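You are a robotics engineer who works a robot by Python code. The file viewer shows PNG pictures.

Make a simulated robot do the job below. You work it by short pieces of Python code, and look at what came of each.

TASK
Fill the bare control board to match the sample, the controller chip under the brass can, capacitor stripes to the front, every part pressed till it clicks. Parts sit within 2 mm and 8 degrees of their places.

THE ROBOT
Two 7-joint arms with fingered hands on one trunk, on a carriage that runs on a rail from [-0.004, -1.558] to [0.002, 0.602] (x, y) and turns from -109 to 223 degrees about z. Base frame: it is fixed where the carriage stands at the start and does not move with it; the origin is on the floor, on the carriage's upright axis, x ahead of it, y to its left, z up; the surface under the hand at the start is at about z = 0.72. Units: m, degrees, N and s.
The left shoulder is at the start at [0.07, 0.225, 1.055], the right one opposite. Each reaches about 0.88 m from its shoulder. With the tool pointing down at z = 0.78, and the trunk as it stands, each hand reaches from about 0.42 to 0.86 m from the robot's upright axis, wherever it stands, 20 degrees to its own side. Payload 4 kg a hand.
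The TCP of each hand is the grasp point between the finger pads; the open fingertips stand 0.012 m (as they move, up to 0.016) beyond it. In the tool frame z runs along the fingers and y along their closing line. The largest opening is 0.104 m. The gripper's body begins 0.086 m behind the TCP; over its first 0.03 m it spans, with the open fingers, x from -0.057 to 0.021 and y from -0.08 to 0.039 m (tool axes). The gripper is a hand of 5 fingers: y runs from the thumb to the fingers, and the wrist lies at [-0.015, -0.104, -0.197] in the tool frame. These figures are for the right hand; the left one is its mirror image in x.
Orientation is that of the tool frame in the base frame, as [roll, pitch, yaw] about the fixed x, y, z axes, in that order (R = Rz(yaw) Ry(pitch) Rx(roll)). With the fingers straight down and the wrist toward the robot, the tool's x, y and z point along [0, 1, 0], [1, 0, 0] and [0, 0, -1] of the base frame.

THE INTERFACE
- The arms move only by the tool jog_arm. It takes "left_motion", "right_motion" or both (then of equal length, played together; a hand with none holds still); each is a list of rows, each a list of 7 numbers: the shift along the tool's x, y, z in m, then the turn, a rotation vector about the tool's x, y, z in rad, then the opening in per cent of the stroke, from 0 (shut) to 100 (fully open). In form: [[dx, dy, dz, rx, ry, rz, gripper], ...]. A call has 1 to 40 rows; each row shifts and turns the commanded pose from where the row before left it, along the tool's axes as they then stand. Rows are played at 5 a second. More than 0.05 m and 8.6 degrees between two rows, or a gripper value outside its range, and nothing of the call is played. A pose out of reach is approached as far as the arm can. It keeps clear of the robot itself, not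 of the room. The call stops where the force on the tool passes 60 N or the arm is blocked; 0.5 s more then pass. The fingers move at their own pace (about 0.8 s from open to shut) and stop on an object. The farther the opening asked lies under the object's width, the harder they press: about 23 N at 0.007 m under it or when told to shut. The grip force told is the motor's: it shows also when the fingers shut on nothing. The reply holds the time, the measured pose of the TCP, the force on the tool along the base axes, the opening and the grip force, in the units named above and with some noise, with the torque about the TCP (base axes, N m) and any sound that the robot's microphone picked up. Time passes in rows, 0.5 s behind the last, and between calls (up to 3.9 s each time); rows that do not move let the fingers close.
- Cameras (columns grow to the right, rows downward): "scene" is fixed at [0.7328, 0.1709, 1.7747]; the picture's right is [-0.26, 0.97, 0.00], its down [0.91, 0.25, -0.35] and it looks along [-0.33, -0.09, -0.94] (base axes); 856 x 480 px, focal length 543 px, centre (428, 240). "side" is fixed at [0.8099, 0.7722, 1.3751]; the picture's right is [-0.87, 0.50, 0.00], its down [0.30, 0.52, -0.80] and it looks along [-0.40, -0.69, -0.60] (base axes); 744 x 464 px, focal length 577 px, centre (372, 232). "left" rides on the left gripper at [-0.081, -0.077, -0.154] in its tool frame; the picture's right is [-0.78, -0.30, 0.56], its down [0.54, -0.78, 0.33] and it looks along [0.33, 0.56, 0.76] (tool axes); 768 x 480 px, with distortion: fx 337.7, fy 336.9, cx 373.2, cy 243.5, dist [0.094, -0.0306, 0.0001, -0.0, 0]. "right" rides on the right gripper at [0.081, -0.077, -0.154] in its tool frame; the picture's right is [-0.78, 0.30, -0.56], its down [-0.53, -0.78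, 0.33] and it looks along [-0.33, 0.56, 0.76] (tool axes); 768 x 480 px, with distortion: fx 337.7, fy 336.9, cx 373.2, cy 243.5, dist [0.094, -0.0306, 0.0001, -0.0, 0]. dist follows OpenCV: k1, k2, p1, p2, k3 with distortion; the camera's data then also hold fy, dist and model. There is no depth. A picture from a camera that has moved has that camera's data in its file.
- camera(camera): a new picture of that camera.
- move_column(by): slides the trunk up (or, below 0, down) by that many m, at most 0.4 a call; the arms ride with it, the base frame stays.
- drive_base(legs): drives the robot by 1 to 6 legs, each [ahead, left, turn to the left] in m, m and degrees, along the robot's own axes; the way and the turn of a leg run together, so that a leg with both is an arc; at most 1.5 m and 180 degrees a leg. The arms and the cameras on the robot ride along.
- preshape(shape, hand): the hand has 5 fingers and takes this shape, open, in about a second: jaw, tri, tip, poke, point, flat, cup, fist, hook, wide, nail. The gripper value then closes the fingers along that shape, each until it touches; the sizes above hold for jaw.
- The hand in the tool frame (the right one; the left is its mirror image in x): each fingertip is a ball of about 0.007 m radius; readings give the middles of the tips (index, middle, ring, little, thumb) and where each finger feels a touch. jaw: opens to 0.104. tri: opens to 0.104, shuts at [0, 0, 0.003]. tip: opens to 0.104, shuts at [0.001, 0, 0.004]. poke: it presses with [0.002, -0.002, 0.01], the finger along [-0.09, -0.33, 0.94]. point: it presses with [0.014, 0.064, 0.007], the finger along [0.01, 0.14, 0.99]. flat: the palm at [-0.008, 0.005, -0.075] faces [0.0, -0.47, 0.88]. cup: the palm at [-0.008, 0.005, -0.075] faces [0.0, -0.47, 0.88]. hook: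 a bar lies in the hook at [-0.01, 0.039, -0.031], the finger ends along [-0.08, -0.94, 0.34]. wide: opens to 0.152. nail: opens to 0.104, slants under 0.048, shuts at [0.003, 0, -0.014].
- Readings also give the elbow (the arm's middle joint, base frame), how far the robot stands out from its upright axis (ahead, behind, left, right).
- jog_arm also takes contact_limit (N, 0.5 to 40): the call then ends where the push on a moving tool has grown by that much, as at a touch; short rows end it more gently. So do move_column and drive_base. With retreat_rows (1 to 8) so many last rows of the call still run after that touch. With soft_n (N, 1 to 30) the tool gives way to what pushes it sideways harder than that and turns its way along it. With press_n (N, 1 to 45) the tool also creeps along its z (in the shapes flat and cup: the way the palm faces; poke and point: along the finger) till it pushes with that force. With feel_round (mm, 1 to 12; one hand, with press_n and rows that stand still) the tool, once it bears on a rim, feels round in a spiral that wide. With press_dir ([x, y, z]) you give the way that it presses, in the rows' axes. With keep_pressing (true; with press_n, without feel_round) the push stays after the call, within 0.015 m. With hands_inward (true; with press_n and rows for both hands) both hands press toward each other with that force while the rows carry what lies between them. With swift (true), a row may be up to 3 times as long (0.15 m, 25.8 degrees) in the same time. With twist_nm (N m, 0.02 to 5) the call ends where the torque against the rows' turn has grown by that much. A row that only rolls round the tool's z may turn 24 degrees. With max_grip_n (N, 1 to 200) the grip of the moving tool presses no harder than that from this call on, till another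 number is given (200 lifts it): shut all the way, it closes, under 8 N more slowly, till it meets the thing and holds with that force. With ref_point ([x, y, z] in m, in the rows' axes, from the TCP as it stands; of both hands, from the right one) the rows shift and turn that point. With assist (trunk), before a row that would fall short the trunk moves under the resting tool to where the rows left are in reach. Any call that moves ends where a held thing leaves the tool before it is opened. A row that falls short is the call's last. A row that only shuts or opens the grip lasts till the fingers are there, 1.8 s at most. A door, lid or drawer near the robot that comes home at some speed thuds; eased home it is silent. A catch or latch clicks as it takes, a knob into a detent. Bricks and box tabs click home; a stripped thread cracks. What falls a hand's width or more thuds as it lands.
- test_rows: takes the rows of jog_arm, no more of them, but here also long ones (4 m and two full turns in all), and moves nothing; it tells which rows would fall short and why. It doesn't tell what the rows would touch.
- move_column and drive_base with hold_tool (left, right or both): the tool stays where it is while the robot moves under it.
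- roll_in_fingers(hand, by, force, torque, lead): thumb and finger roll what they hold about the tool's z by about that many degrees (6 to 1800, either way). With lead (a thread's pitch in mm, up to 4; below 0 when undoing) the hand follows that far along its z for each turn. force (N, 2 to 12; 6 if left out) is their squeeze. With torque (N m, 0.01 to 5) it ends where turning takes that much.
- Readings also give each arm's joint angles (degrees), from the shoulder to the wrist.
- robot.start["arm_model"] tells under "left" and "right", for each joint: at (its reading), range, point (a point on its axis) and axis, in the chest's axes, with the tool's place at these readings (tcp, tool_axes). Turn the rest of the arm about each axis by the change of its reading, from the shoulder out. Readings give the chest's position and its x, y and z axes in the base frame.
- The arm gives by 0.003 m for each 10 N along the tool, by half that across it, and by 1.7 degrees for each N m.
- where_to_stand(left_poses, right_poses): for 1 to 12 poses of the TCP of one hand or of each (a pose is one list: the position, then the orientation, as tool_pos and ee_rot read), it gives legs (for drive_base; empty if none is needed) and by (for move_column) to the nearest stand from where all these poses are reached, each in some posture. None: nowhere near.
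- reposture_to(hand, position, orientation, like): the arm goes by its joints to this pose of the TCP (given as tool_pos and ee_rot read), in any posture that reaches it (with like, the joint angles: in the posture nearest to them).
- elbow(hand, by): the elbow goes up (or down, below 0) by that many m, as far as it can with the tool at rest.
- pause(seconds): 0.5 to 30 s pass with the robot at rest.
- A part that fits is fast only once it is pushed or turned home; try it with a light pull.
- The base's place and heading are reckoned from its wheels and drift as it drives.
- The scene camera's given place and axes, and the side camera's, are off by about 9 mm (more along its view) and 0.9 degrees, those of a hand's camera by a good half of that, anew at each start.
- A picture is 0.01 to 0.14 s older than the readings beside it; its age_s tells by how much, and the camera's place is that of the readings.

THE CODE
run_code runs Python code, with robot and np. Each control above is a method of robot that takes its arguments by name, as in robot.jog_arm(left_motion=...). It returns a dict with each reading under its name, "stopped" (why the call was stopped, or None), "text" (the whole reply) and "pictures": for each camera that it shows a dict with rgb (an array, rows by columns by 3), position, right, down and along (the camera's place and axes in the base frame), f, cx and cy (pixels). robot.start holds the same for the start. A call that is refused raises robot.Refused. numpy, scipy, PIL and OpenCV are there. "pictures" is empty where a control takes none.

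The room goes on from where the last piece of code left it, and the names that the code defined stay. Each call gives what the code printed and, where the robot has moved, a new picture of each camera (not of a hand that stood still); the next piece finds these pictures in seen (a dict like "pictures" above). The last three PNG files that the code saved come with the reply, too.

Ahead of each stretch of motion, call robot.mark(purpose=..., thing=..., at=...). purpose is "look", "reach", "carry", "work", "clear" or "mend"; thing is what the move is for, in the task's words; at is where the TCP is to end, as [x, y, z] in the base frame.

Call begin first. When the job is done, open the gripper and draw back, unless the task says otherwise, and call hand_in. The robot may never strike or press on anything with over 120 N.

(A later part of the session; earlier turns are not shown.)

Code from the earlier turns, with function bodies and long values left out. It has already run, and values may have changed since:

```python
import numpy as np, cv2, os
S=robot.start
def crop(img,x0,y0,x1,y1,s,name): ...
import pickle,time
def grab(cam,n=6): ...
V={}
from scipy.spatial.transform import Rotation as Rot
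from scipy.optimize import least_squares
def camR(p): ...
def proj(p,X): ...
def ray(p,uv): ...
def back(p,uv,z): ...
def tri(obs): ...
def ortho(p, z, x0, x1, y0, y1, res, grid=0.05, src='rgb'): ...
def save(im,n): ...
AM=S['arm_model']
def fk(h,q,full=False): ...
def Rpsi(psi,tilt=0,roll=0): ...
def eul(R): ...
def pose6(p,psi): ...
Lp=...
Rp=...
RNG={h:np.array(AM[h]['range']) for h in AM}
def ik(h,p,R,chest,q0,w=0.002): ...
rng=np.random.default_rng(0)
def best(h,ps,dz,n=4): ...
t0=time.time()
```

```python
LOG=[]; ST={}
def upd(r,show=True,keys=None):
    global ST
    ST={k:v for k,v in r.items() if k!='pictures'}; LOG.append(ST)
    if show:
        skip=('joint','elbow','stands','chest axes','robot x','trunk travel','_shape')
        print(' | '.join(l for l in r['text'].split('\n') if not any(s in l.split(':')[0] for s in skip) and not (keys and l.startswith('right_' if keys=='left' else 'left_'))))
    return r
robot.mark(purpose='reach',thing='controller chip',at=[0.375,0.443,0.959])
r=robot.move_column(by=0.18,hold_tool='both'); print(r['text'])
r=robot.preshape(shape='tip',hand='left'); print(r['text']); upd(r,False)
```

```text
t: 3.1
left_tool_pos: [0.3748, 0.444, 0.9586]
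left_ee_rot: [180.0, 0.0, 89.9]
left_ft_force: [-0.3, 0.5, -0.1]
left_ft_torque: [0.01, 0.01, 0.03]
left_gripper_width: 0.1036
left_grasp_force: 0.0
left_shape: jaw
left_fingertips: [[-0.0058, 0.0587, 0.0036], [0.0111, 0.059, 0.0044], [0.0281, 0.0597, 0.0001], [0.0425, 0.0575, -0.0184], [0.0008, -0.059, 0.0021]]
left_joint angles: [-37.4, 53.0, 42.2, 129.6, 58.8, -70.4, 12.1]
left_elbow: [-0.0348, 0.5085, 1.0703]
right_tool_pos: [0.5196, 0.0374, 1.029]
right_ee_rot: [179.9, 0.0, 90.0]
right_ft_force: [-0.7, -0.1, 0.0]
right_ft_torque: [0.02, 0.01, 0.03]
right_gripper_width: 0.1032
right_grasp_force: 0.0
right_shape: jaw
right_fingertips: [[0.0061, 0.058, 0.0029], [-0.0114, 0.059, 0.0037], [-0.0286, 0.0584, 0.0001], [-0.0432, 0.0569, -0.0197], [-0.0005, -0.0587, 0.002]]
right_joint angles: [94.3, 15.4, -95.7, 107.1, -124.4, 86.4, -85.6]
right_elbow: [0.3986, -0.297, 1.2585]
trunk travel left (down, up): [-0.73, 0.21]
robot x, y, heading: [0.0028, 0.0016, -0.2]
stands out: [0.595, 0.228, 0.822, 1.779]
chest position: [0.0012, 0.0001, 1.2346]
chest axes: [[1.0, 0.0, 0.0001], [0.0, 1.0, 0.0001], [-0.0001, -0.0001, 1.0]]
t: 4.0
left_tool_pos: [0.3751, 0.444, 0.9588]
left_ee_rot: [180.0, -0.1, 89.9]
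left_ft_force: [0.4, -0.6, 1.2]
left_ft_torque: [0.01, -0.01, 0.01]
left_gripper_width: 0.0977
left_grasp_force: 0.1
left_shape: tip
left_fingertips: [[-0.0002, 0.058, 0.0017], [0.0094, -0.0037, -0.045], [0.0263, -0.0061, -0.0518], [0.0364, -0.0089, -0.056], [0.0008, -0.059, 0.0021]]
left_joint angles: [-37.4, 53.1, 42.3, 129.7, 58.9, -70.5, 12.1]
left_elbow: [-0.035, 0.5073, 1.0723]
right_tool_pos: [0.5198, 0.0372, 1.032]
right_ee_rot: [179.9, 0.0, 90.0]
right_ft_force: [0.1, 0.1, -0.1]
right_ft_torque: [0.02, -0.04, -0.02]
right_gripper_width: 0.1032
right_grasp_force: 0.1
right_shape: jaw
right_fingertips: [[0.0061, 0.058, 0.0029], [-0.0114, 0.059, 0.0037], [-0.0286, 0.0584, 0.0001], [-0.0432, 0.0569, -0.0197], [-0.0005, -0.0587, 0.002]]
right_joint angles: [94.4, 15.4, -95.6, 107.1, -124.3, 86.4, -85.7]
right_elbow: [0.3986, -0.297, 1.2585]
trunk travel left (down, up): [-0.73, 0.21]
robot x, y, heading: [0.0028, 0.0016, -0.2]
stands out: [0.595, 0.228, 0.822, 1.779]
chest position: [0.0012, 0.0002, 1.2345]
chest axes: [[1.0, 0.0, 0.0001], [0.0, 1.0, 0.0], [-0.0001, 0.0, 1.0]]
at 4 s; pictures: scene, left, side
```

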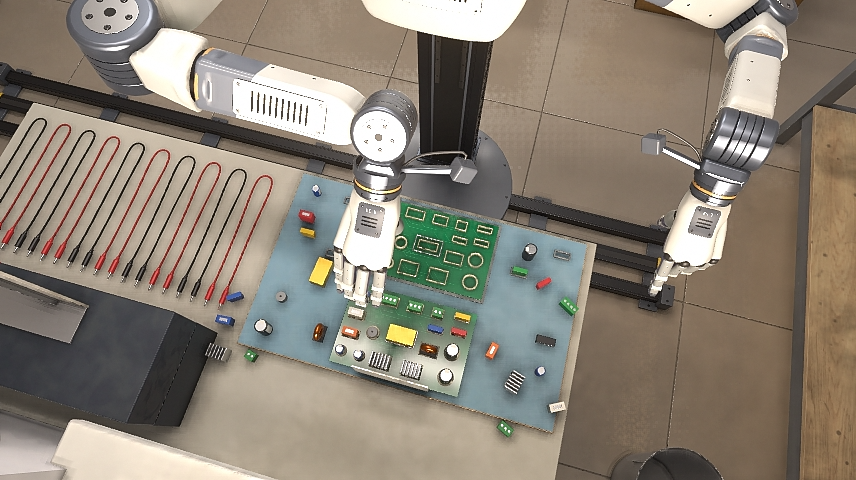

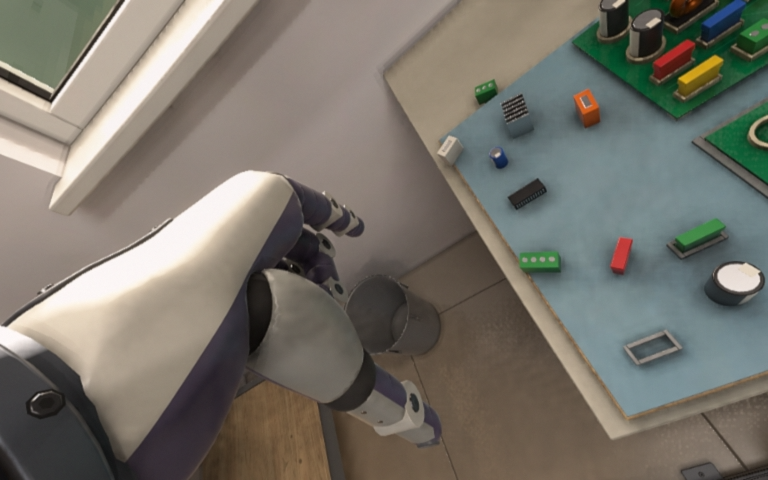

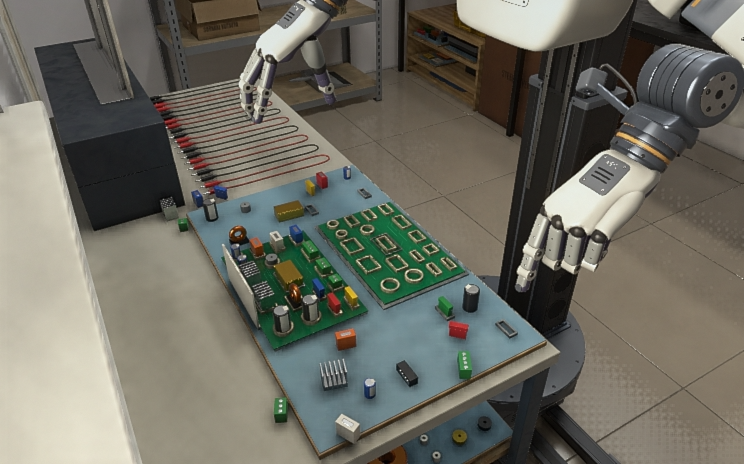

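```python
chest=np.array([0.001,0,1.2346])
pt=np.array([0.42,-0.13,0.93])
qg,e,m=ik('right',pt,Rpsi(0),chest,np.array([0,40,-40,110,0,-70,50.]),w=0.002); print(np.round(qg),e,m)
q0=np.array(ST['right_joint angles'])
for s in np.linspace(0,1,11):
    a,b,pts,ax=fk('right',q0+(qg-q0)*s,True); print(round(s,1),np.round(a+chest,3),np.round(b[:,2],2),np.round(pts[3]+chest,2),np.round(pts[5]+chest,2))
```

```text
[ 66.  48. -90. 137.  29. -89.  90.] 0.0013765569150231039 6.815228754055028
0.0 [0.52  0.038 1.031] [-0. -0. -1.] [ 0.4  -0.3   1.26] [0.42 0.02 1.23]
0.1 [0.447 0.093 1.013] [-0.33  0.42 -0.85] [ 0.4  -0.31  1.24] [0.41 0.   1.22]
0.2 [0.387 0.139 1.04 ] [-0.48  0.76 -0.44] [ 0.39 -0.33  1.23] [ 0.41 -0.01  1.2 ]
0.3 [0.361 0.166 1.093] [-0.34  0.94  0.02] [ 0.39 -0.35  1.21] [ 0.4  -0.03  1.19]
0.4 [0.377 0.171 1.144] [0.05 0.95 0.32] [ 0.38 -0.37  1.2 ] [ 0.39 -0.05  1.18]
0.5 [0.42  0.153 1.169] [0.5  0.8  0.32] [ 0.37 -0.39  1.18] [ 0.38 -0.07  1.17]
0.6 [0.47  0.117 1.157] [0.81 0.58 0.04] [ 0.35 -0.4   1.17] [ 0.37 -0.08  1.16]
0.7 [0.504 0.065 1.112] [ 0.86  0.35 -0.36] [ 0.34 -0.42  1.16] [ 0.36 -0.1   1.15]
0.8 [0.509 0.005 1.047] [ 0.67  0.17 -0.73] [ 0.33 -0.44  1.15] [ 0.34 -0.12  1.14]
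0.9 [ 0.479 -0.061  0.981] [ 0.34  0.06 -0.94] [ 0.31 -0.45  1.14] [ 0.33 -0.13  1.13]
1.0 [ 0.42 -0.13  0.93] [-0. -0. -1.] [ 0.29 -0.46  1.14] [ 0.32 -0.15  1.13]
at 4 s; pictures: none, as the robot has not moved
```

```python
pt=[0.45,-0.14,0.89]
qg,e,m=ik('right',np.array(pt),Rpsi(0),chest,np.array([5,35,-35,118,0,-75,48.]),w=0.0002); print(np.round(qg),e,m)
robot.mark(purpose='reach',thing='buzzer',at=pt)
r=robot.reposture_to(hand='right',position=pt,orientation=[180,0,90],like=[float(x) for x in qg]); upd(r)
r=robot.preshape(shape='tip',hand='right'); print(r['text']); upd(r,False)
for c in ['scene','side','right','left']:
    V[c+'1']=grab(c,6 if c in('left','right') else 3); V[c+'1']['st']=ST; print(c,V[c+'1']['position'],V[c+'1']['spread'])
```

```text
[ 20.  34. -42. 129.  11. -93.  52.] 6.0755265444235235e-06 14.694000126902836
t: 9.9 | left_tool_pos: [0.3752, 0.444, 0.9589] | left_ee_rot: [180.0, 0.0, 89.9] | left_ft_force: [-0.6, 0.3, -0.2] | left_ft_torque: [0.01, -0.01, 0.02] | left_gripper_width: 0.0977 | left_grasp_force: 0.0 | left_fingertips: [[-0.0002, 0.058, 0.0017], [0.0086, -0.004, -0.0476], [0.0258, -0.0073, -0.0547], [0.0365, -0.008, -0.0613], [0.0006, -0.06, 0.002]] | right_tool_pos: [0.45, -0.1405, 0.8903] | right_ee_rot: [179.9, 0.1, 90.1] | right_ft_force: [-0.1, 0.6, -0.1] | right_ft_torque: [0.02, 0.01, 0.01] | right_gripper_width: 0.1035 | right_grasp_force: 0.1 | right_fingertips: [[0.0061, 0.058, 0.0029], [-0.0114, 0.059, 0.0037], [-0.0273, 0.06, 0.0003], [-0.0432, 0.0569, -0.0197], [-0.0005, -0.0587, 0.002]] | chest position: [0.0013, 0.0003, 1.2349]
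t: 11.2
left_tool_pos: [0.3752, 0.444, 0.9589]
left_ee_rot: [180.0, 0.0, 89.9]
left_ft_force: [-0.8, -0.6, 0.4]
left_ft_torque: [-0.02, -0.01, -0.02]
left_gripper_width: 0.0977
left_grasp_force: 0.0
left_shape: tip
left_fingertips: [[-0.0002, 0.058, 0.0017], [0.0086, -0.004, -0.0476], [0.0258, -0.0073, -0.0547], [0.0365, -0.008, -0.0613], [0.0006, -0.06, 0.002]]
left_joint angles: [-37.4, 53.1, 42.3, 129.6, 58.9, -70.5, 12.1]
left_elbow: [-0.035, 0.5073, 1.0723]
right_tool_pos: [0.45, -0.1405, 0.8902]
right_ee_rot: [179.8, 0.0, 90.0]
right_ft_force: [-0.5, 0.1, 0.3]
right_ft_torque: [0.0, -0.04, 0.0]
right_gripper_width: 0.1035
right_grasp_force: 0.2
right_shape: tip
right_fingertips: [[0.0015, 0.0583, 0.0031], [-0.0086, -0.0037, -0.0452], [-0.0253, -0.0066, -0.0535], [-0.0372, -0.0096, -0.0557], [-0.0005, -0.0587, 0.002]]
right_joint angles: [18.9, 33.0, -40.8, 129.1, 10.8, -93.3, 50.3]
right_elbow: [0.1802, -0.4024, 0.965]
trunk travel left (down, up): [-0.73, 0.21]
robot x, y, heading: [0.0028, 0.0016, -0.2]
stands out: [0.517, 0.228, 0.822, 1.779]
chest position: [0.0013, 0.0002, 1.2349]
chest axes: [[1.0, 0.0, 0.0], [0.0, 1.0, 0.0], [0.0, 0.0, 1.0]]
scene [0.7328 0.1709 1.7747] [0.00000000e+00 2.77555756e-17 0.00000000e+00]
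side [0.8099 0.7722 1.3751] [0.00000000e+00 1.11022302e-16 0.00000000e+00]
right [ 0.3746 -0.0588  1.0444] [0.00000000e+00 0.00000000e+00 2.22044605e-16]
left [0.2968 0.3627 1.1147] [0. 0. 0.]
at 21 s; pictures: scene, right, side
```

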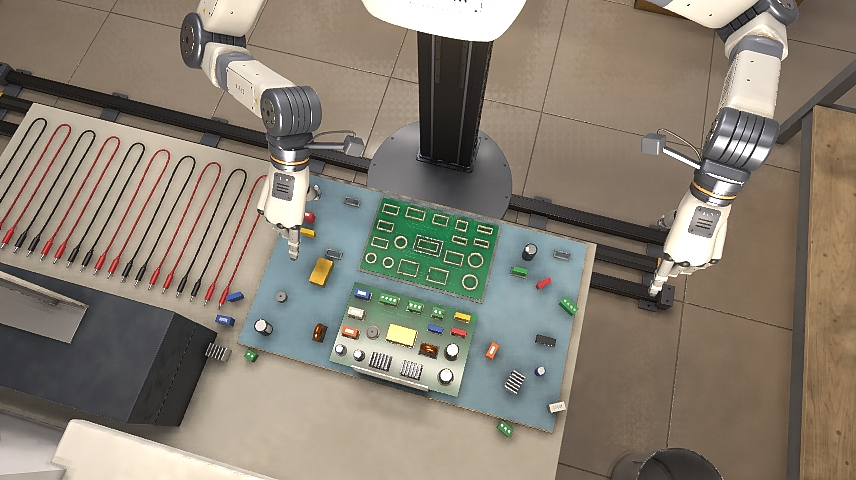

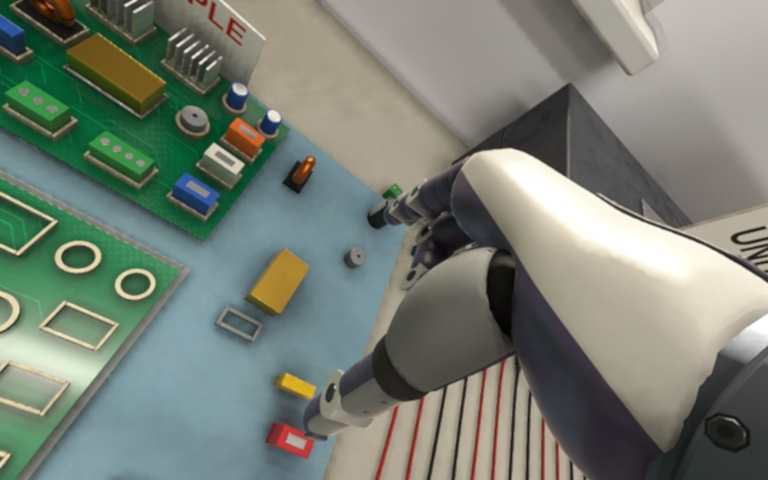

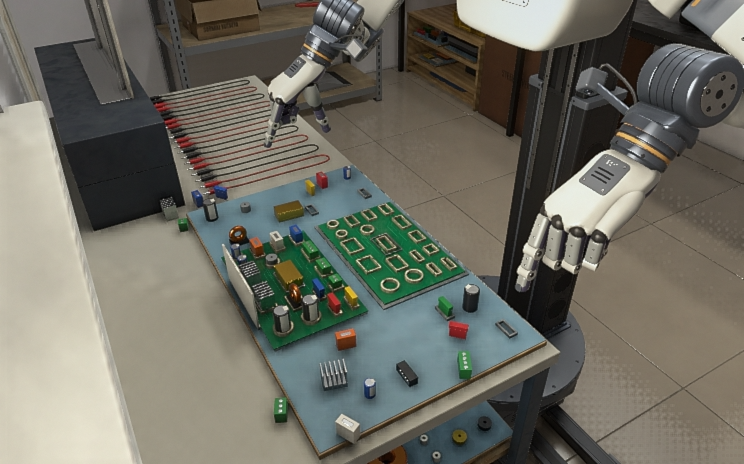

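```python
save(ortho(V['scene1'],0.73,0.24,0.72,-0.42,0.42,0.0005,grid=0),'a.png')
save(ortho(V['right1'],0.73,0.24,0.72,-0.42,0.42,0.0005,grid=0),'b.png')
for h,k in [('right','right0'),('right','right1'),('left','left0'),('left','left1')]:
    st=V[k].get('st',S); R=Rot.from_euler('xyz',st[h+'_ee_rot'],degrees=True).as_matrix()
    print(k,np.round(R.T@(V[k]['position']-st[h+'_tool_pos']),4),np.round(R.T@camR(V[k]),4).T.tolist())
```

```text
right0 [ 0.0816 -0.0764 -0.153 ] [[-0.7757, 0.2964, -0.5571], [-0.5347, -0.7776, 0.3309], [-0.3352, 0.5546, 0.7616]]
right1 [ 0.0817 -0.0749 -0.1545] [[-0.7764, 0.2967, -0.556], [-0.5347, -0.7772, 0.3318], [-0.3337, 0.5549, 0.7621]]
left0 [-0.0812 -0.0781 -0.1554] [[-0.7752, -0.2945, 0.5589], [0.5348, -0.7768, 0.3326], [0.3362, 0.5567, 0.7596]]
left1 [-0.0814 -0.0783 -0.1558] [[-0.7752, -0.2945, 0.5588], [0.5348, -0.7768, 0.3326], [0.3361, 0.5567, 0.7597]]
at 21 s; pictures: a.png, b.png
```

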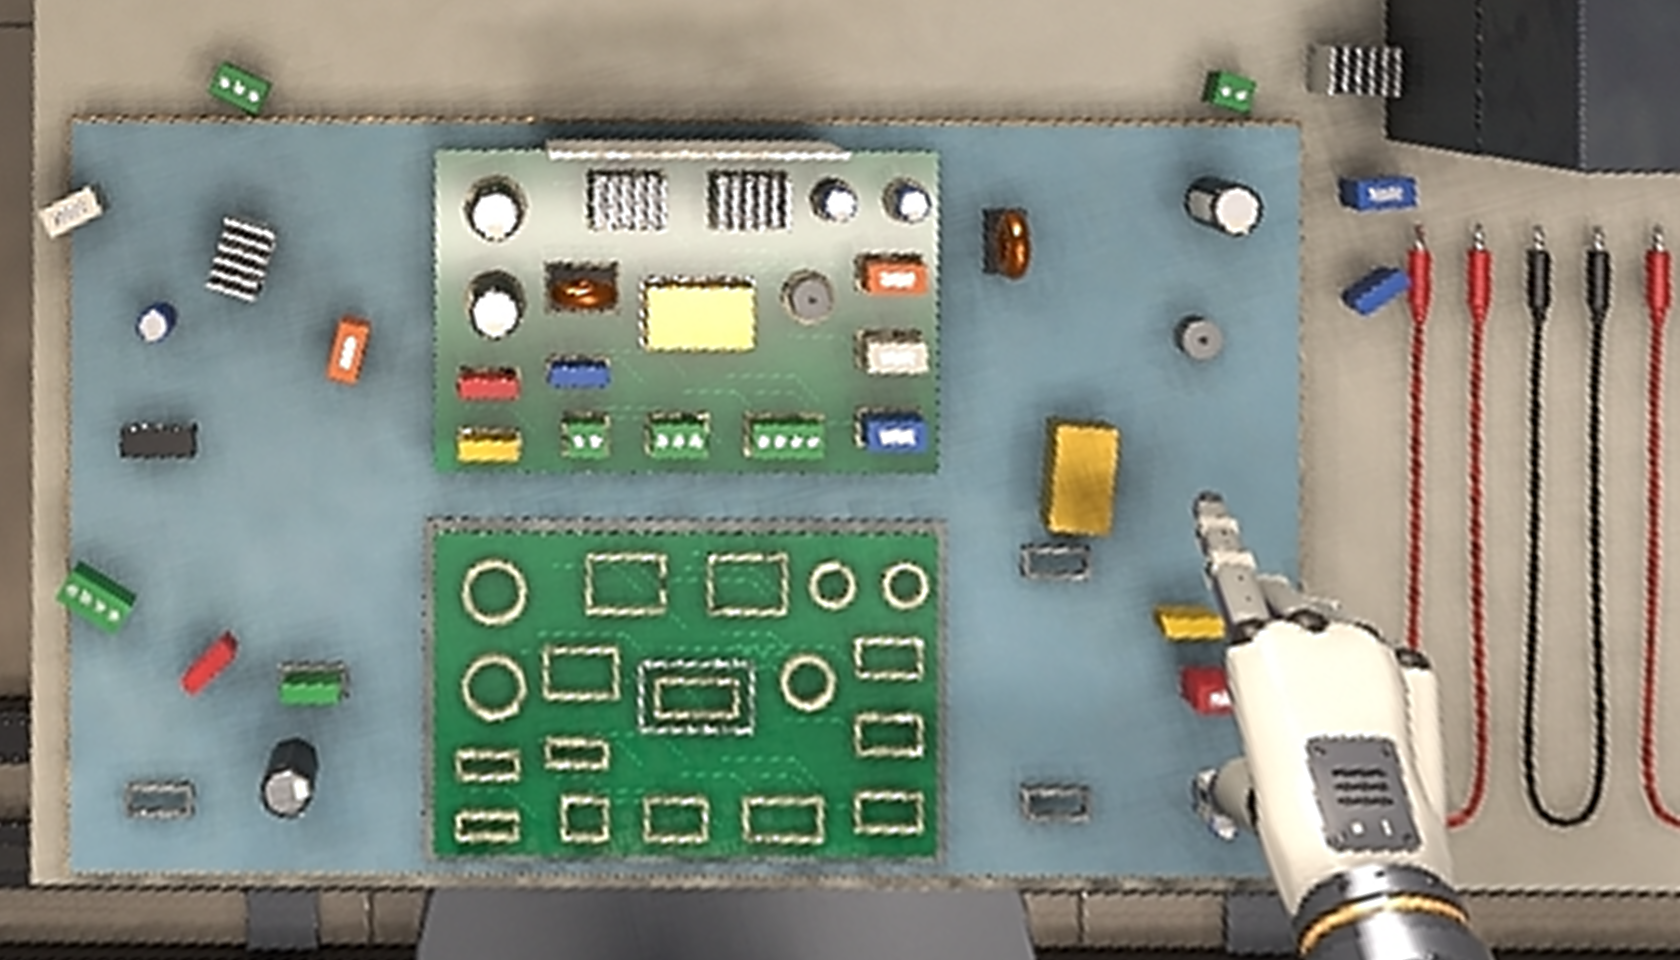

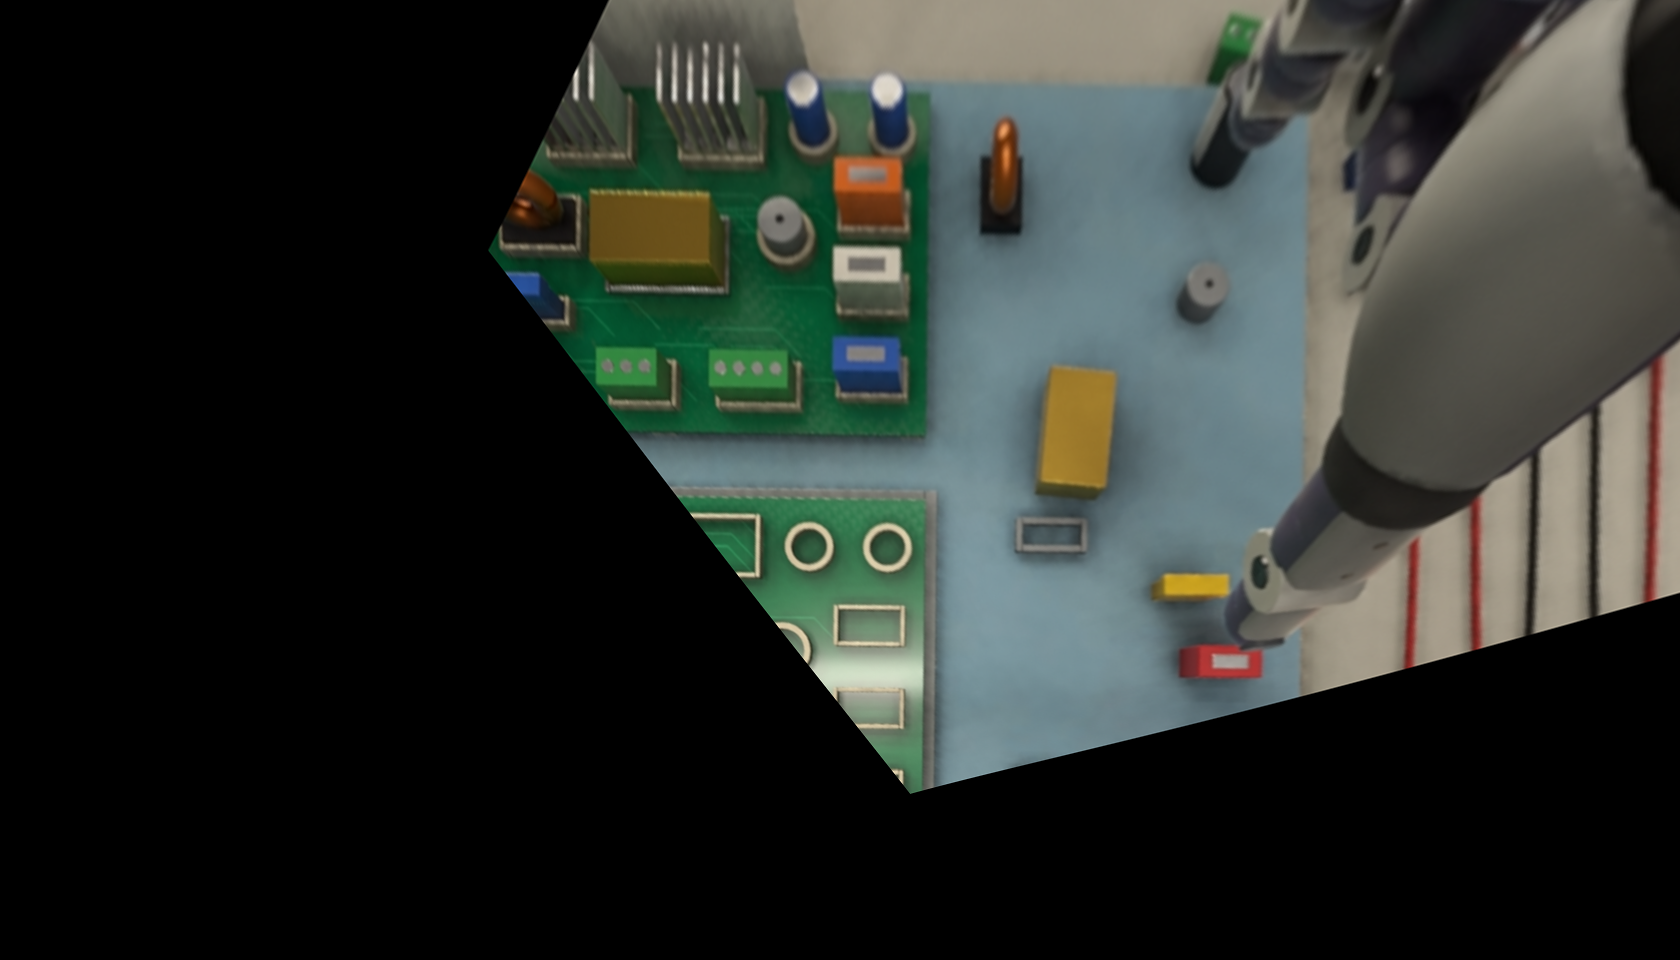

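```python
def oc(view,c,r):
    x1=0.72 if view in('scene1','right1') else 0.68
    return proj(V[view],[x1-r*0.0005,0.42-c*0.0005,0.73])
PT={
'ringB':dict(scene1=(494,592),side0=(508,508),right0=(478,487)),
'ringA':dict(scene1=(494,687),side0=(508,603)),
'hs1':dict(scene1=(626,584),side0=(637,498),right0=(615,481)),
'hs2':dict(scene1=(748,584),side0=(757,498),right0=(741,482)),
'sc1':dict(scene1=(832,585),side0=(840,498),right0=(829,482),right1=(809,546)),
'sc2':dict(scene1=(905,585),side0=(911,499),right0=(905,483),right1=(887,547)),
'tor':dict(scene1=(581,673),side0=(595,588),right0=(568,572)),
'or':dict(scene1=(888,659),side0=(895,571),right1=(870,625)),
'wh':dict(scene1=(888,735),side0=(896,649),right1=(870,708)),
'bl':dict(scene1=(888,812),side0=(896,723)),
'ye':dict(scene1=(488,827),side0=(503,742)),
'gR1':dict(scene1=(1055,562),side0=(1037,468),right0=(1055,466),right1=(1051,535)),
'gR2':dict(scene1=(1055,803),side0=(1038,709)),
'gL':dict(scene1=(159,800),side0=(161,713),left0=(183,708)),
'matFL':dict(scene1=(69,871),side0=(66,778),left0=(92,785)),
'sFL':dict(scene1=(436,472),side0=(438,383),right0=(420,366),left0=(468,367)),
'sFR':dict(scene1=(937,471),side0=(930,383),right0=(938,372),right1=(927,436)),
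'sBL':dict(scene1=(436,152),side0=(437,66),right0=(423,33),left0=(468,37)),
'sBR':dict(scene1=(938,153),right0=(941,40),right1=(931,93)),
'bBL':dict(scene1=(433,533),side0=(440,443),right0=(417,429),left0=(467,428)),
'bBR':dict(scene1=(936,534),right0=(935,435),right1=(926,500),side0=(932,443)),
'buzL':dict(scene1=(1203,340),side0=(1205,255),right1=(1209,283)),
'buzS':dict(scene1=(812,299),side0=(840,220),right0=(812,177),right1=(780,218)),
'orL':dict(scene1=(347,353),side0=(387,275),right0=(321,225),left0=(395,211)),
'whL':dict(scene1=(70,212),side0=(108,133),left0=(100,63)),
't4L':dict(scene1=(93,604),side0=(122,526),left0=(122,485)),
'whS':dict(scene1=(895,357),side0=(948,282),right0=(904,228),right1=(866,264)),
'blS':dict(scene1=(896,436),side0=(947,361),right0=(904,312),right1=(866,353)),
't4S':dict(scene1=(786,441),side0=(826,364),right0=(787,322),right1=(748,368)),
't3S':dict(scene1=(678,441),side0=(719,364),right0=(671,320),right1=(626,366)),
't2S':dict(scene1=(586,441),side0=(627,363),right0=(574,318),left0=(652,302)),
'capL':dict(scene1=(288,791),side0=(355,731),left0=(342,662)),
'capS':dict(scene1=(495,311),side0=(576,246),right0=(471,162),left0=(580,122)),
'chipL':dict(scene1=(158,442),side0=(172,361),left0=(186,330)),
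}
OBS=[(n,v,oc(v,*cr)) for n,d in PT.items() for v,cr in d.items()]
import re
def camof(v): return re.match('[a-z]+',v).group(0)
def apply(p,d):
    q=dict(p); R=camR(p); q['position']=p['position']+R@d[:3]; R2=R@Rot.from_rotvec(d[3:]).as_matrix()
    q['right'],q['down'],q['along']=R2.T; return q
CAMS=['scene','side','left','right']; names=list(PT)
X0=np.array([tri([(V[v],uv) for n,v,uv in OBS if n==m])[0] for m in names])
sig={'scene':[.005,.005,.009]+[.009]*3,'side':[.005,.005,.009]+[.009]*3,'left':[.003]*3+[.005]*3,'right':[.003]*3+[.005]*3}
def res(x):
    D={c:x[6*i:6*i+6] for i,c in enumerate(CAMS)}; X=x[24:].reshape(-1,3)
    vs={v:apply(V[v],D[camof(v)]) for v in set(o[1] for o in OBS)}
    r=[(proj(vs[v],X[names.index(n)])-uv)/0.5 for n,v,uv in OBS]
    z=lambda ns:(lambda a:(a-a.mean())/0.0003)(np.array([X[names.index(n),2] for n in ns]))
    return np.concatenate(r+[D[c]/sig[c] for c in CAMS]+[z(['ringB','ringA','hs1','hs2','sc1','sc2','tor','or','wh','bl','ye']),z(['gR1','gR2','gL']),z(['sFL','sFR','sBL','sBR'])])
s=least_squares(res,np.r_[np.zeros(24),X0.ravel()],x_scale=0.001,loss='soft_l1')
CAL={c:s.x[6*i:6*i+6] for i,c in enumerate(CAMS)}
cov=np.linalg.inv(s.jac.T@s.jac); sd=np.sqrt(np.diag(cov))
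for i,c in enumerate(CAMS): print(c,np.round(CAL[c][:3]*1000,1),np.round(np.degrees(CAL[c][3:]),2),np.round(sd[6*i:6*i+3]*1000,1))
print('rms px',np.sqrt(np.mean(s.fun[:2*len(OBS)]**2))*.5)
for n,X,e in zip(names,s.x[24:].reshape(-1,3),sd[24:].reshape(-1,3)): print(n,np.round(X,4),np.round(e*1000,1))
def toolpose(st,h): return np.array(st[h+'_tool_pos']),Rot.from_euler('xyz',st[h+'_ee_rot'],degrees=True).as_matrix()
ims=[]
for h in ['left','right']:
    p=apply(V[h+'1'],CAL[h]); st=V[h+'1']['st']; t,R=toolpose(st,h); im=cv2.resize(p['rgb'],None,fx=4,fy=4,interpolation=cv2.INTER_CUBIC)
    for i in [0,4]:
        c=t+R@np.array(st[h+'_fingertips'][i]); d=c-p['position']; d/=np.linalg.norm(d); a=np.cross(d,[0,0,1]); a/=np.linalg.norm(a); b=np.cross(d,a)
        th=np.linspace(0,6.283,30)[:,None]; uv=proj(p,c+0.007*(np.cos(th)*a+np.sin(th)*b))
        for u in uv: cv2.circle(im,tuple(np.int32((u+.5)*4)),1,(0,255,0),-1)
    ims.append(im[680:1880,1100:1900])
save(np.hstack(ims),'a.png')
```

```text
scene [-0.9 -0.2 -3.7] [-0.09 -0.26 -0.26] [4.1 4.1 3.5]
side [ 4.8 -4.5 -3.5] [ 0.56 -0.57  0.18] [3.7 3.4 4.3]
left [-4.2 -0.3  1.1] [-0.21 -0.11 -0.2 ] [3.7 2.4 2.6]
right [0.2 3.1 3.1] [ 0.01  0.25 -1.07] [2.4 3.5 3. ]
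rms px 0.20957460781804055
ringB [0.4338 0.1685 0.7534] [2.8 2.9 3.2]
ringA [0.387  0.1682 0.7534] [2.9 3.  3.2]
hs1 [0.4376 0.1041 0.7533] [2.8 2.9 3.2]
hs2 [0.4379 0.0445 0.7534] [2.8 2.9 3.2]
sc1 [0.4381 0.003  0.7534] [2.8 2.9 3.2]
sc2 [ 0.4382 -0.0326  0.7534] [2.8 2.9 3.2]
tor [0.3944 0.1256 0.7534] [2.8 2.9 3.2]
or [ 0.4024 -0.0252  0.7534] [2.8 2.9 3.2]
wh [ 0.3645 -0.0256  0.7534] [2.8 2.9 3.2]
bl [ 0.3272 -0.0255  0.7534] [3.  3.1 3.2]
ye [0.3187 0.1706 0.7534] [2.9 3.  3.2]
gR1 [ 0.4473 -0.1091  0.7439] [2.8 2.9 3.3]
gR2 [ 0.3275 -0.1098  0.744 ] [3.1 3.2 3.3]
gL [0.327  0.3335 0.744 ] [2.9 3.  3.3]
matFL [0.2895 0.3775 0.738 ] [2.9 3.1 3.5]
sFL [0.4912 0.1977 0.7469] [2.8 2.9 3.1]
sFR [ 0.4918 -0.05    0.747 ] [2.8 2.9 3.2]
sBL [0.6492 0.1985 0.7469] [2.9 3.  3.2]
sBR [ 0.6507 -0.0496  0.747 ] [2.9 3.  3.2]
bBL [0.4613 0.1986 0.7481] [2.8 2.9 3.2]
bBR [ 0.4617 -0.0497  0.7474] [2.8 2.9 3.3]
buzL [ 0.5596 -0.1774  0.7561] [3.  3.  3.4]
buzS [0.5792 0.0152 0.7633] [2.8 3.  3.1]
orL [0.5526 0.2399 0.7653] [2.8 3.  3.1]
whL [0.6204 0.3748 0.7643] [3.  3.2 3.1]
t4L [0.4289 0.3637 0.7597] [2.9 3.1 3.2]
whS [ 0.5533 -0.0241  0.7735] [2.8 2.9 3.2]
blS [ 0.5156 -0.0246  0.7734] [2.8 2.9 3.2]
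t4S [0.5113 0.0271 0.7674] [2.8 2.9 3.1]
t3S [0.5113 0.0797 0.7671] [2.8 2.9 3.1]
t2S [0.511  0.1237 0.7669] [2.8 2.9 3.2]
capL [0.345  0.2669 0.7793] [2.8 3.  3.4]
capS [0.5752 0.1689 0.7869] [2.8 3.  3.2]
chipL [0.5054 0.3338 0.7516] [2.9 3.1 3.2]
at 21 s; pictures: a.png
```

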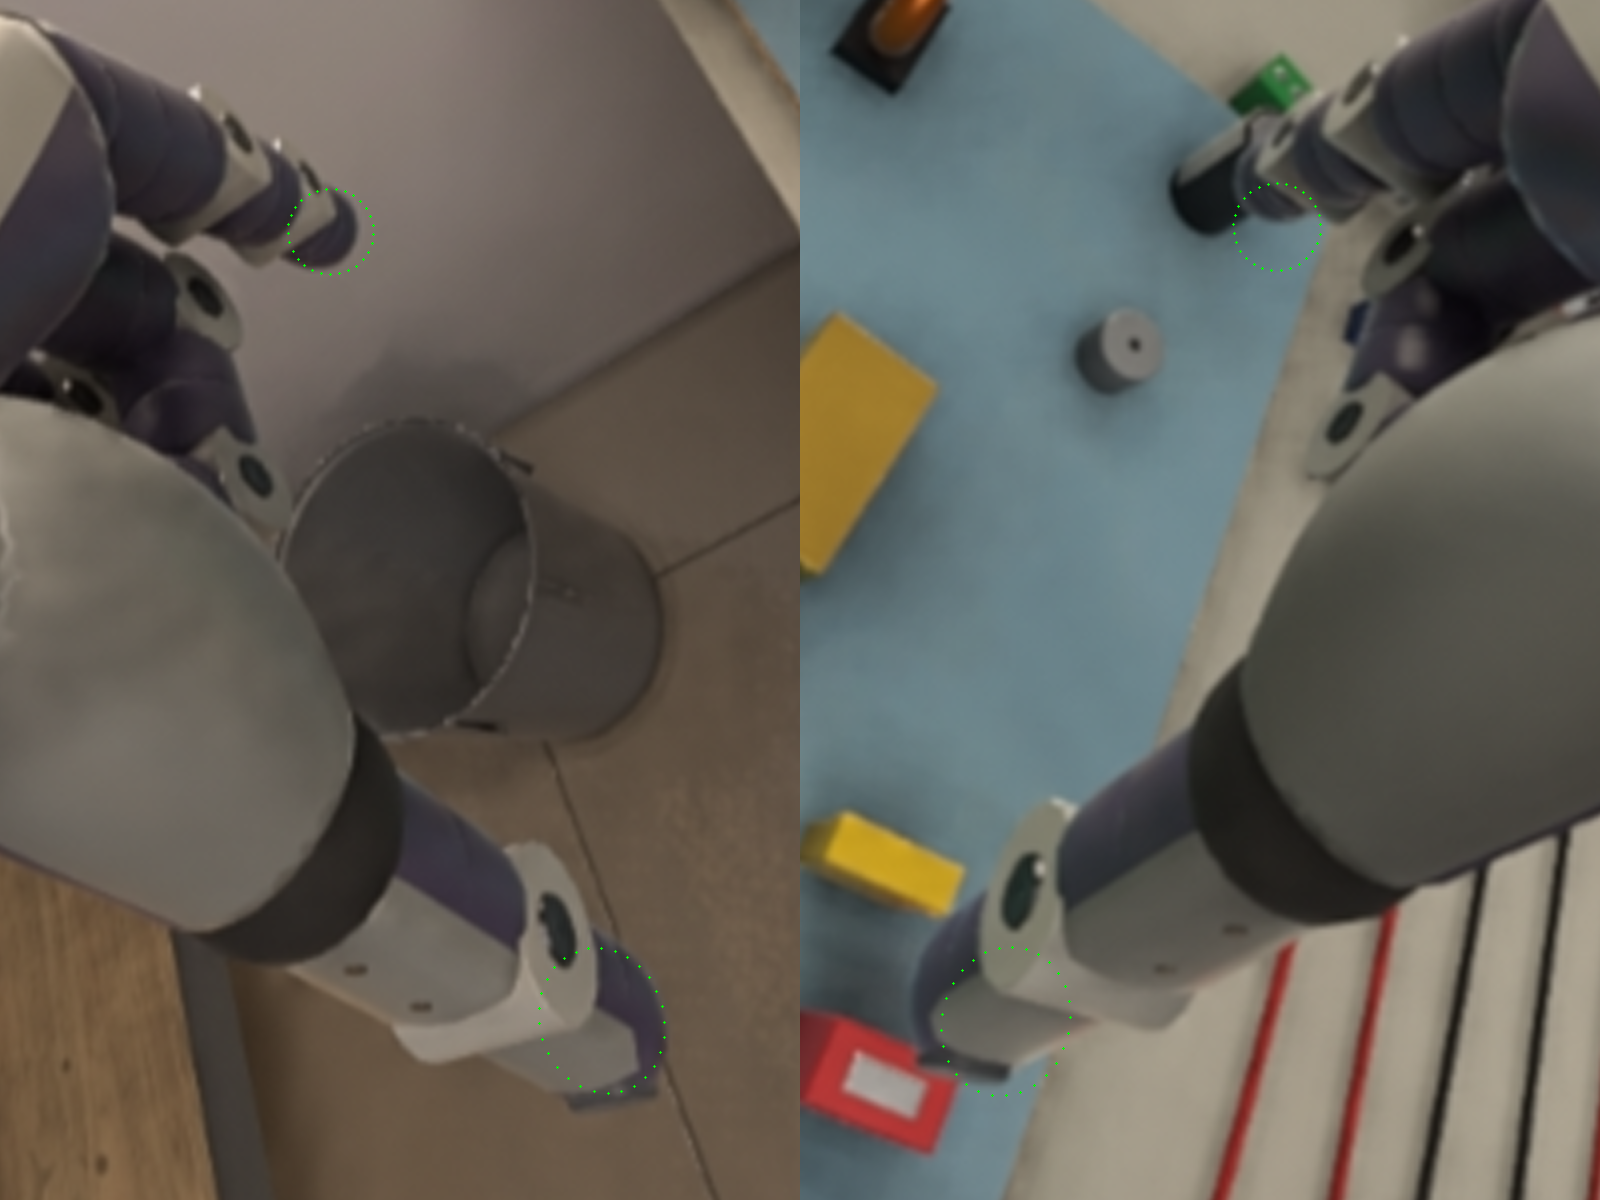

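```python
TIPOBS=[('left1',0,((1100+318)/4-.5,(680+226)/4-.5)),('left1',4,((1100+603)/4-.5,(680+1020)/4-.5)),('right1',0,((1100+475)/4-.5,(680+180)/4-.5)),('right1',4,((1100+177)/4-.5,(680+985)/4-.5))]
def res2(x):
    r=[res(x)]
    for v,i,uv in TIPOBS:
        h=camof(v); st=V[v]['st']; t,R=toolpose(st,h); k=CAMS.index(h)
        r.append((proj(apply(V[v],x[6*k:6*k+6]),t+R@np.array(st[h+'_fingertips'][i]))-uv)/2.0)
    return np.concatenate(r)
s=least_squares(res2,s.x,x_scale=0.001)
CAL={c:s.x[6*i:6*i+6] for i,c in enumerate(CAMS)}
cov=np.linalg.inv(s.jac.T@s.jac); sd=np.sqrt(np.diag(cov))
for i,c in enumerate(CAMS): print(c,np.round(CAL[c][:3]*1000,1),np.round(np.degrees(CAL[c][3:]),2),np.round(sd[6*i:6*i+3]*1000,1))
print('rms px',np.sqrt(np.mean(s.fun[:2*len(OBS)]**2))*.5,s.fun[-8:]*2)
PX=dict(zip(names,s.x[24:].reshape(-1,3)))
for n in ['ringB','gR1','gL','matFL','sFL','bBL','buzL','chipL']: print(n,np.round(PX[n],4))

from scipy.spatial.transform import Slerp
from scipy.ndimage import gaussian_filter1d
GRIP={'left':100.,'right':100.}
def cur(h): return toolpose(ST,h)
def dense(h,wps,smooth=0.02,start=None):
    # wps: list of (pos, R or psi, grip); returns dense path with rounded corners
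    p0,R0=start if start else cur(h); Ps=[p0];Rs=[R0];Gs=[GRIP[h]]
    for p,R,g in wps:
        Ps.append(np.array(p,float)); Rs.append(Rs[-1] if R is None else (Rpsi(R) if np.isscalar(R) else R)); Gs.append(Gs[-1] if g is None else g)
    rv=[Rot.from_matrix(R@R0.T).as_rotvec() for R in Rs]
    A=np.c_[np.array(Ps),np.array(rv),Gs]
    L=np.maximum(np.maximum(np.linalg.norm(np.diff(A[:,:3],axis=0),axis=1),np.linalg.norm(np.diff(A[:,3:6],axis=0),axis=1)*0.3),1e-4)
    s=np.r_[0,np.cumsum(L)]; u=np.linspace(0,s[-1],400)
    D=np.stack([np.interp(u,s,A[:,k]) for k in range(7)],1)
    if len(wps)>1 and smooth>0:
        sg=min(smooth/s[-1]*400,90); E=np.vstack([2*D[0]-D[:0:-1],D,2*D[-1]-D[-2::-1]])
        D=gaussian_filter1d(E,sg,axis=0)[399:799]
    return D,R0,s[-1]
def rows_from(D,R0,n):
    t=np.linspace(0,1,n+1); u=t-0.6*np.sin(2*np.pi*t)/(2*np.pi)
    Q=np.stack([np.interp(u,np.linspace(0,1,len(D)),D[:,k]) for k in range(7)],1); rows=[]
    for a,b in zip(Q[:-1],Q[1:]):
        Ra=Rot.from_rotvec(a[3:6]).as_matrix()@R0; Rb=Rot.from_rotvec(b[3:6]).as_matrix()@R0
        rows.append([float(x) for x in np.r_[Ra.T@(b[:3]-a[:3]),Rot.from_matrix(Ra.T@Rb).as_rotvec(),np.clip(b[6],0,100)]])
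    return rows
def plan(left=None,right=None,step=0.028,n=None,smooth=0.015,tail=0):
    Ds={h:dense(h,w,smooth) for h,w in [('left',left),('right',right)] if w}
    if n is None: n=max(2,int(np.ceil(max(d[2] for d in Ds.values())/step)))
    out={}
    for h,(D,R0,L) in Ds.items():
        rows=rows_from(D,R0,n); out[h+'_motion']=rows+[[0.]*6+[rows[-1][6]]]*tail
    return out
def go(left=None,right=None,step=0.028,n=None,smooth=0.015,tail=0,test=True,**kw):
    m=plan(left,right,step,n,smooth,tail)
    if test:
        t=robot.test_rows(**m)['text']
        if TESTOK not in t: print('TEST:',t); raise RuntimeError('rows would fall short')
    r=robot.jog_arm(**m,**kw)
    for h in ['left','right']:
        if h+'_motion' in m: GRIP[h]=m[h+'_motion'][-1][6]
    upd(r,keys=None if (left and right) else ('left' if left else 'right'))
    if r['stopped']: print('STOPPED',r['stopped'])
    return r
c=PX['chipL']
m=plan(left=[((c[0],c[1],0.795),0,34)]); print(np.round(m['left_motion'],3)); print(robot.test_rows(**m))
```

```text
scene [-3.  -1.4 -4.7] [-0.08 -0.29 -0.17] [3.7 3.9 1.7]
side [ 3.9 -5.6 -3.4] [ 0.52 -0.53  0.28] [2.4 2.4 2. ]
left [-3.7 -0.3  1.1] [-0.2   0.19 -0.13] [1.  1.1 1.3]
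right [2.1 8.  4. ] [ 0.18  0.27 -0.87] [0.8 0.9 1.3]
rms px 0.21582392836063669 [ 0.79776475  1.61566925 -2.98780862 -0.4214547  -2.393713    4.95106562
  3.50961898 -0.27744667]
ringB [0.4327 0.1654 0.7513]
gR1 [ 0.4459 -0.1128  0.7417]
gL [0.3258 0.3315 0.7418]
matFL [0.2882 0.3759 0.736 ]
sFL [0.4903 0.1947 0.745 ]
bBL [0.4604 0.1955 0.7459]
buzL [ 0.5584 -0.1817  0.7543]
chipL [0.5048 0.3315 0.7497]
[[-6.0000e-03  6.0000e-03  8.0000e-03  0.0000e+00  0.0000e+00 -0.0000e+00
   9.6718e+01]
 [-9.0000e-03  1.0000e-02  1.3000e-02  0.0000e+00  0.0000e+00 -0.0000e+00
   9.1540e+01]
 [-1.4000e-02  1.6000e-02  2.0000e-02  0.0000e+00  0.0000e+00 -0.0000e+00
   8.3458e+01]
 [-1.8000e-02  2.1000e-02  2.6000e-02  0.0000e+00  0.0000e+00 -0.0000e+00
   7.2822e+01]
 [-2.0000e-02  2.3000e-02  2.9000e-02  0.0000e+00  0.0000e+00 -0.0000e+00
   6.1178e+01]
 [-1.8000e-02  2.1000e-02  2.6000e-02  0.0000e+00  0.0000e+00 -0.0000e+00
   5.0542e+01]
 [-1.4000e-02  1.6000e-02  2.0000e-02  0.0000e+00  0.0000e+00 -0.0000e+00
   4.2460e+01]
 [-9.0000e-03  1.0000e-02  1.3000e-02  0.0000e+00  0.0000e+00 -0.0000e+00
   3.7282e+01]
 [-6.0000e-03  6.0000e-03  8.0000e-03  0.0000e+00  0.0000e+00 -0.0000e+00
   3.4000e+01]]
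{'stopped': None, 'text': 'every row is in reach\nleft fingertips at the last pose, as now bent (base frame): [[0.562, 0.331, 0.793], [0.5, 0.34, 0.842], [0.497, 0.356, 0.85], [0.496, 0.368, 0.856], [0.444, 0.331, 0.793]]', 'every row is in reach': '', 'left fingertips at the last pose, as now bent (base frame)': [[0.562, 0.331, 0.793], [0.5, 0.34, 0.842], [0.497, 0.356, 0.85], [0.496, 0.368, 0.856], [0.444, 0.331, 0.793]], 'pictures': {}}
at 23 s; pictures: scene, side
```

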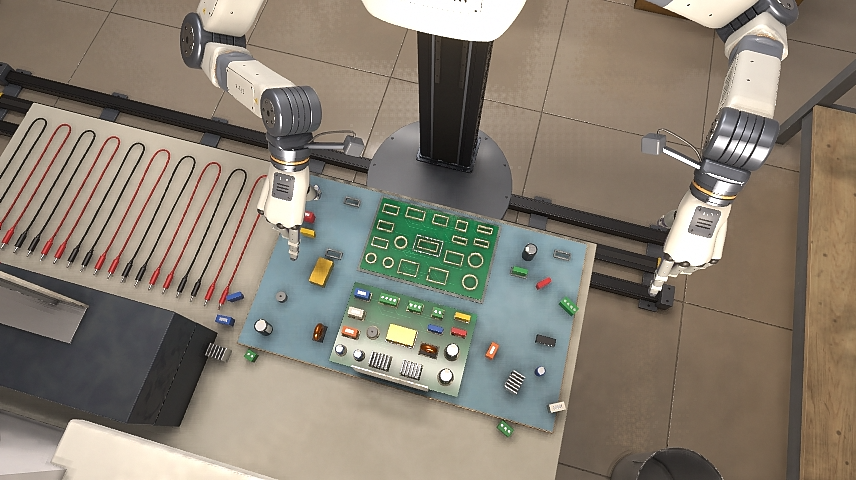

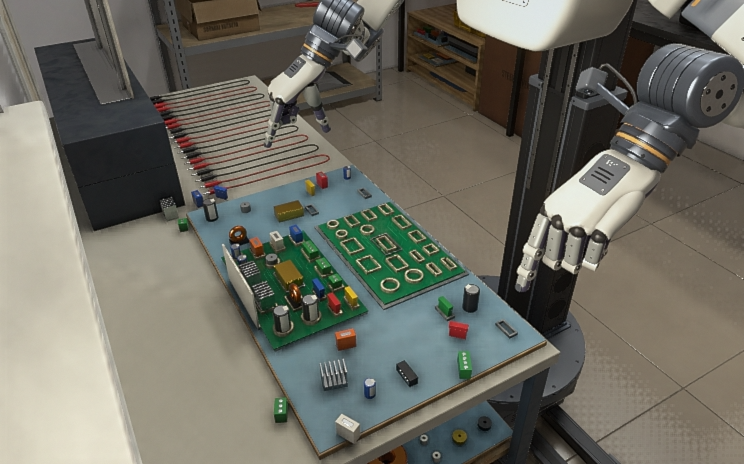

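```python
TESTOK='every row is in reach'
NV={'left':1,'right':1,'scene':1,'side':1}
def look(h,n=5):
    NV[h]+=1; k=f'{h}{NV[h]}'; V[k]=grab(h,n); V[k]['st']=ST; return k
robot.mark(purpose='reach',thing='controller chip',at=[0.505,0.3315,0.79])
go(left=[((0.505,0.3315,0.79),0,32)])
k=look('left'); ks=look('side',3); kc=look('scene',3); print(k,ks,kc,ST['left_joint angles'])
st=V[k]['st']; t,R=toolpose(st,'left'); print(np.round(R.T@(V[k]['position']-t),4))
crop(V[k]['rgb'],250,150,560,420,5,'a.png')
```

```text
t: 26.7 | left_tool_pos: [0.5044, 0.3313, 0.7904] | left_ee_rot: [-179.9, -0.1, 89.8] | left_ft_force: [-0.2, 1.0, -0.4] | left_ft_torque: [0.02, -0.01, -0.02] | left_gripper_width: 0.0337 | left_grasp_force: 0.8 | left_fingertips: [[-0.001, 0.0172, 0.002], [0.0093, -0.0033, -0.0492], [0.0252, -0.0068, -0.0572], [0.0362, -0.0084, -0.063], [0.0001, -0.0183, 0.0003]] | chest position: [0.0014, 0.0002, 1.2349]
left2 side2 scene2 [1.7, 42.2, -14.3, 105.8, 26.7, -59.8, 24.5]
[-0.0803 -0.0775 -0.1549]
at 27 s; pictures: scene, left, side, a.png
```

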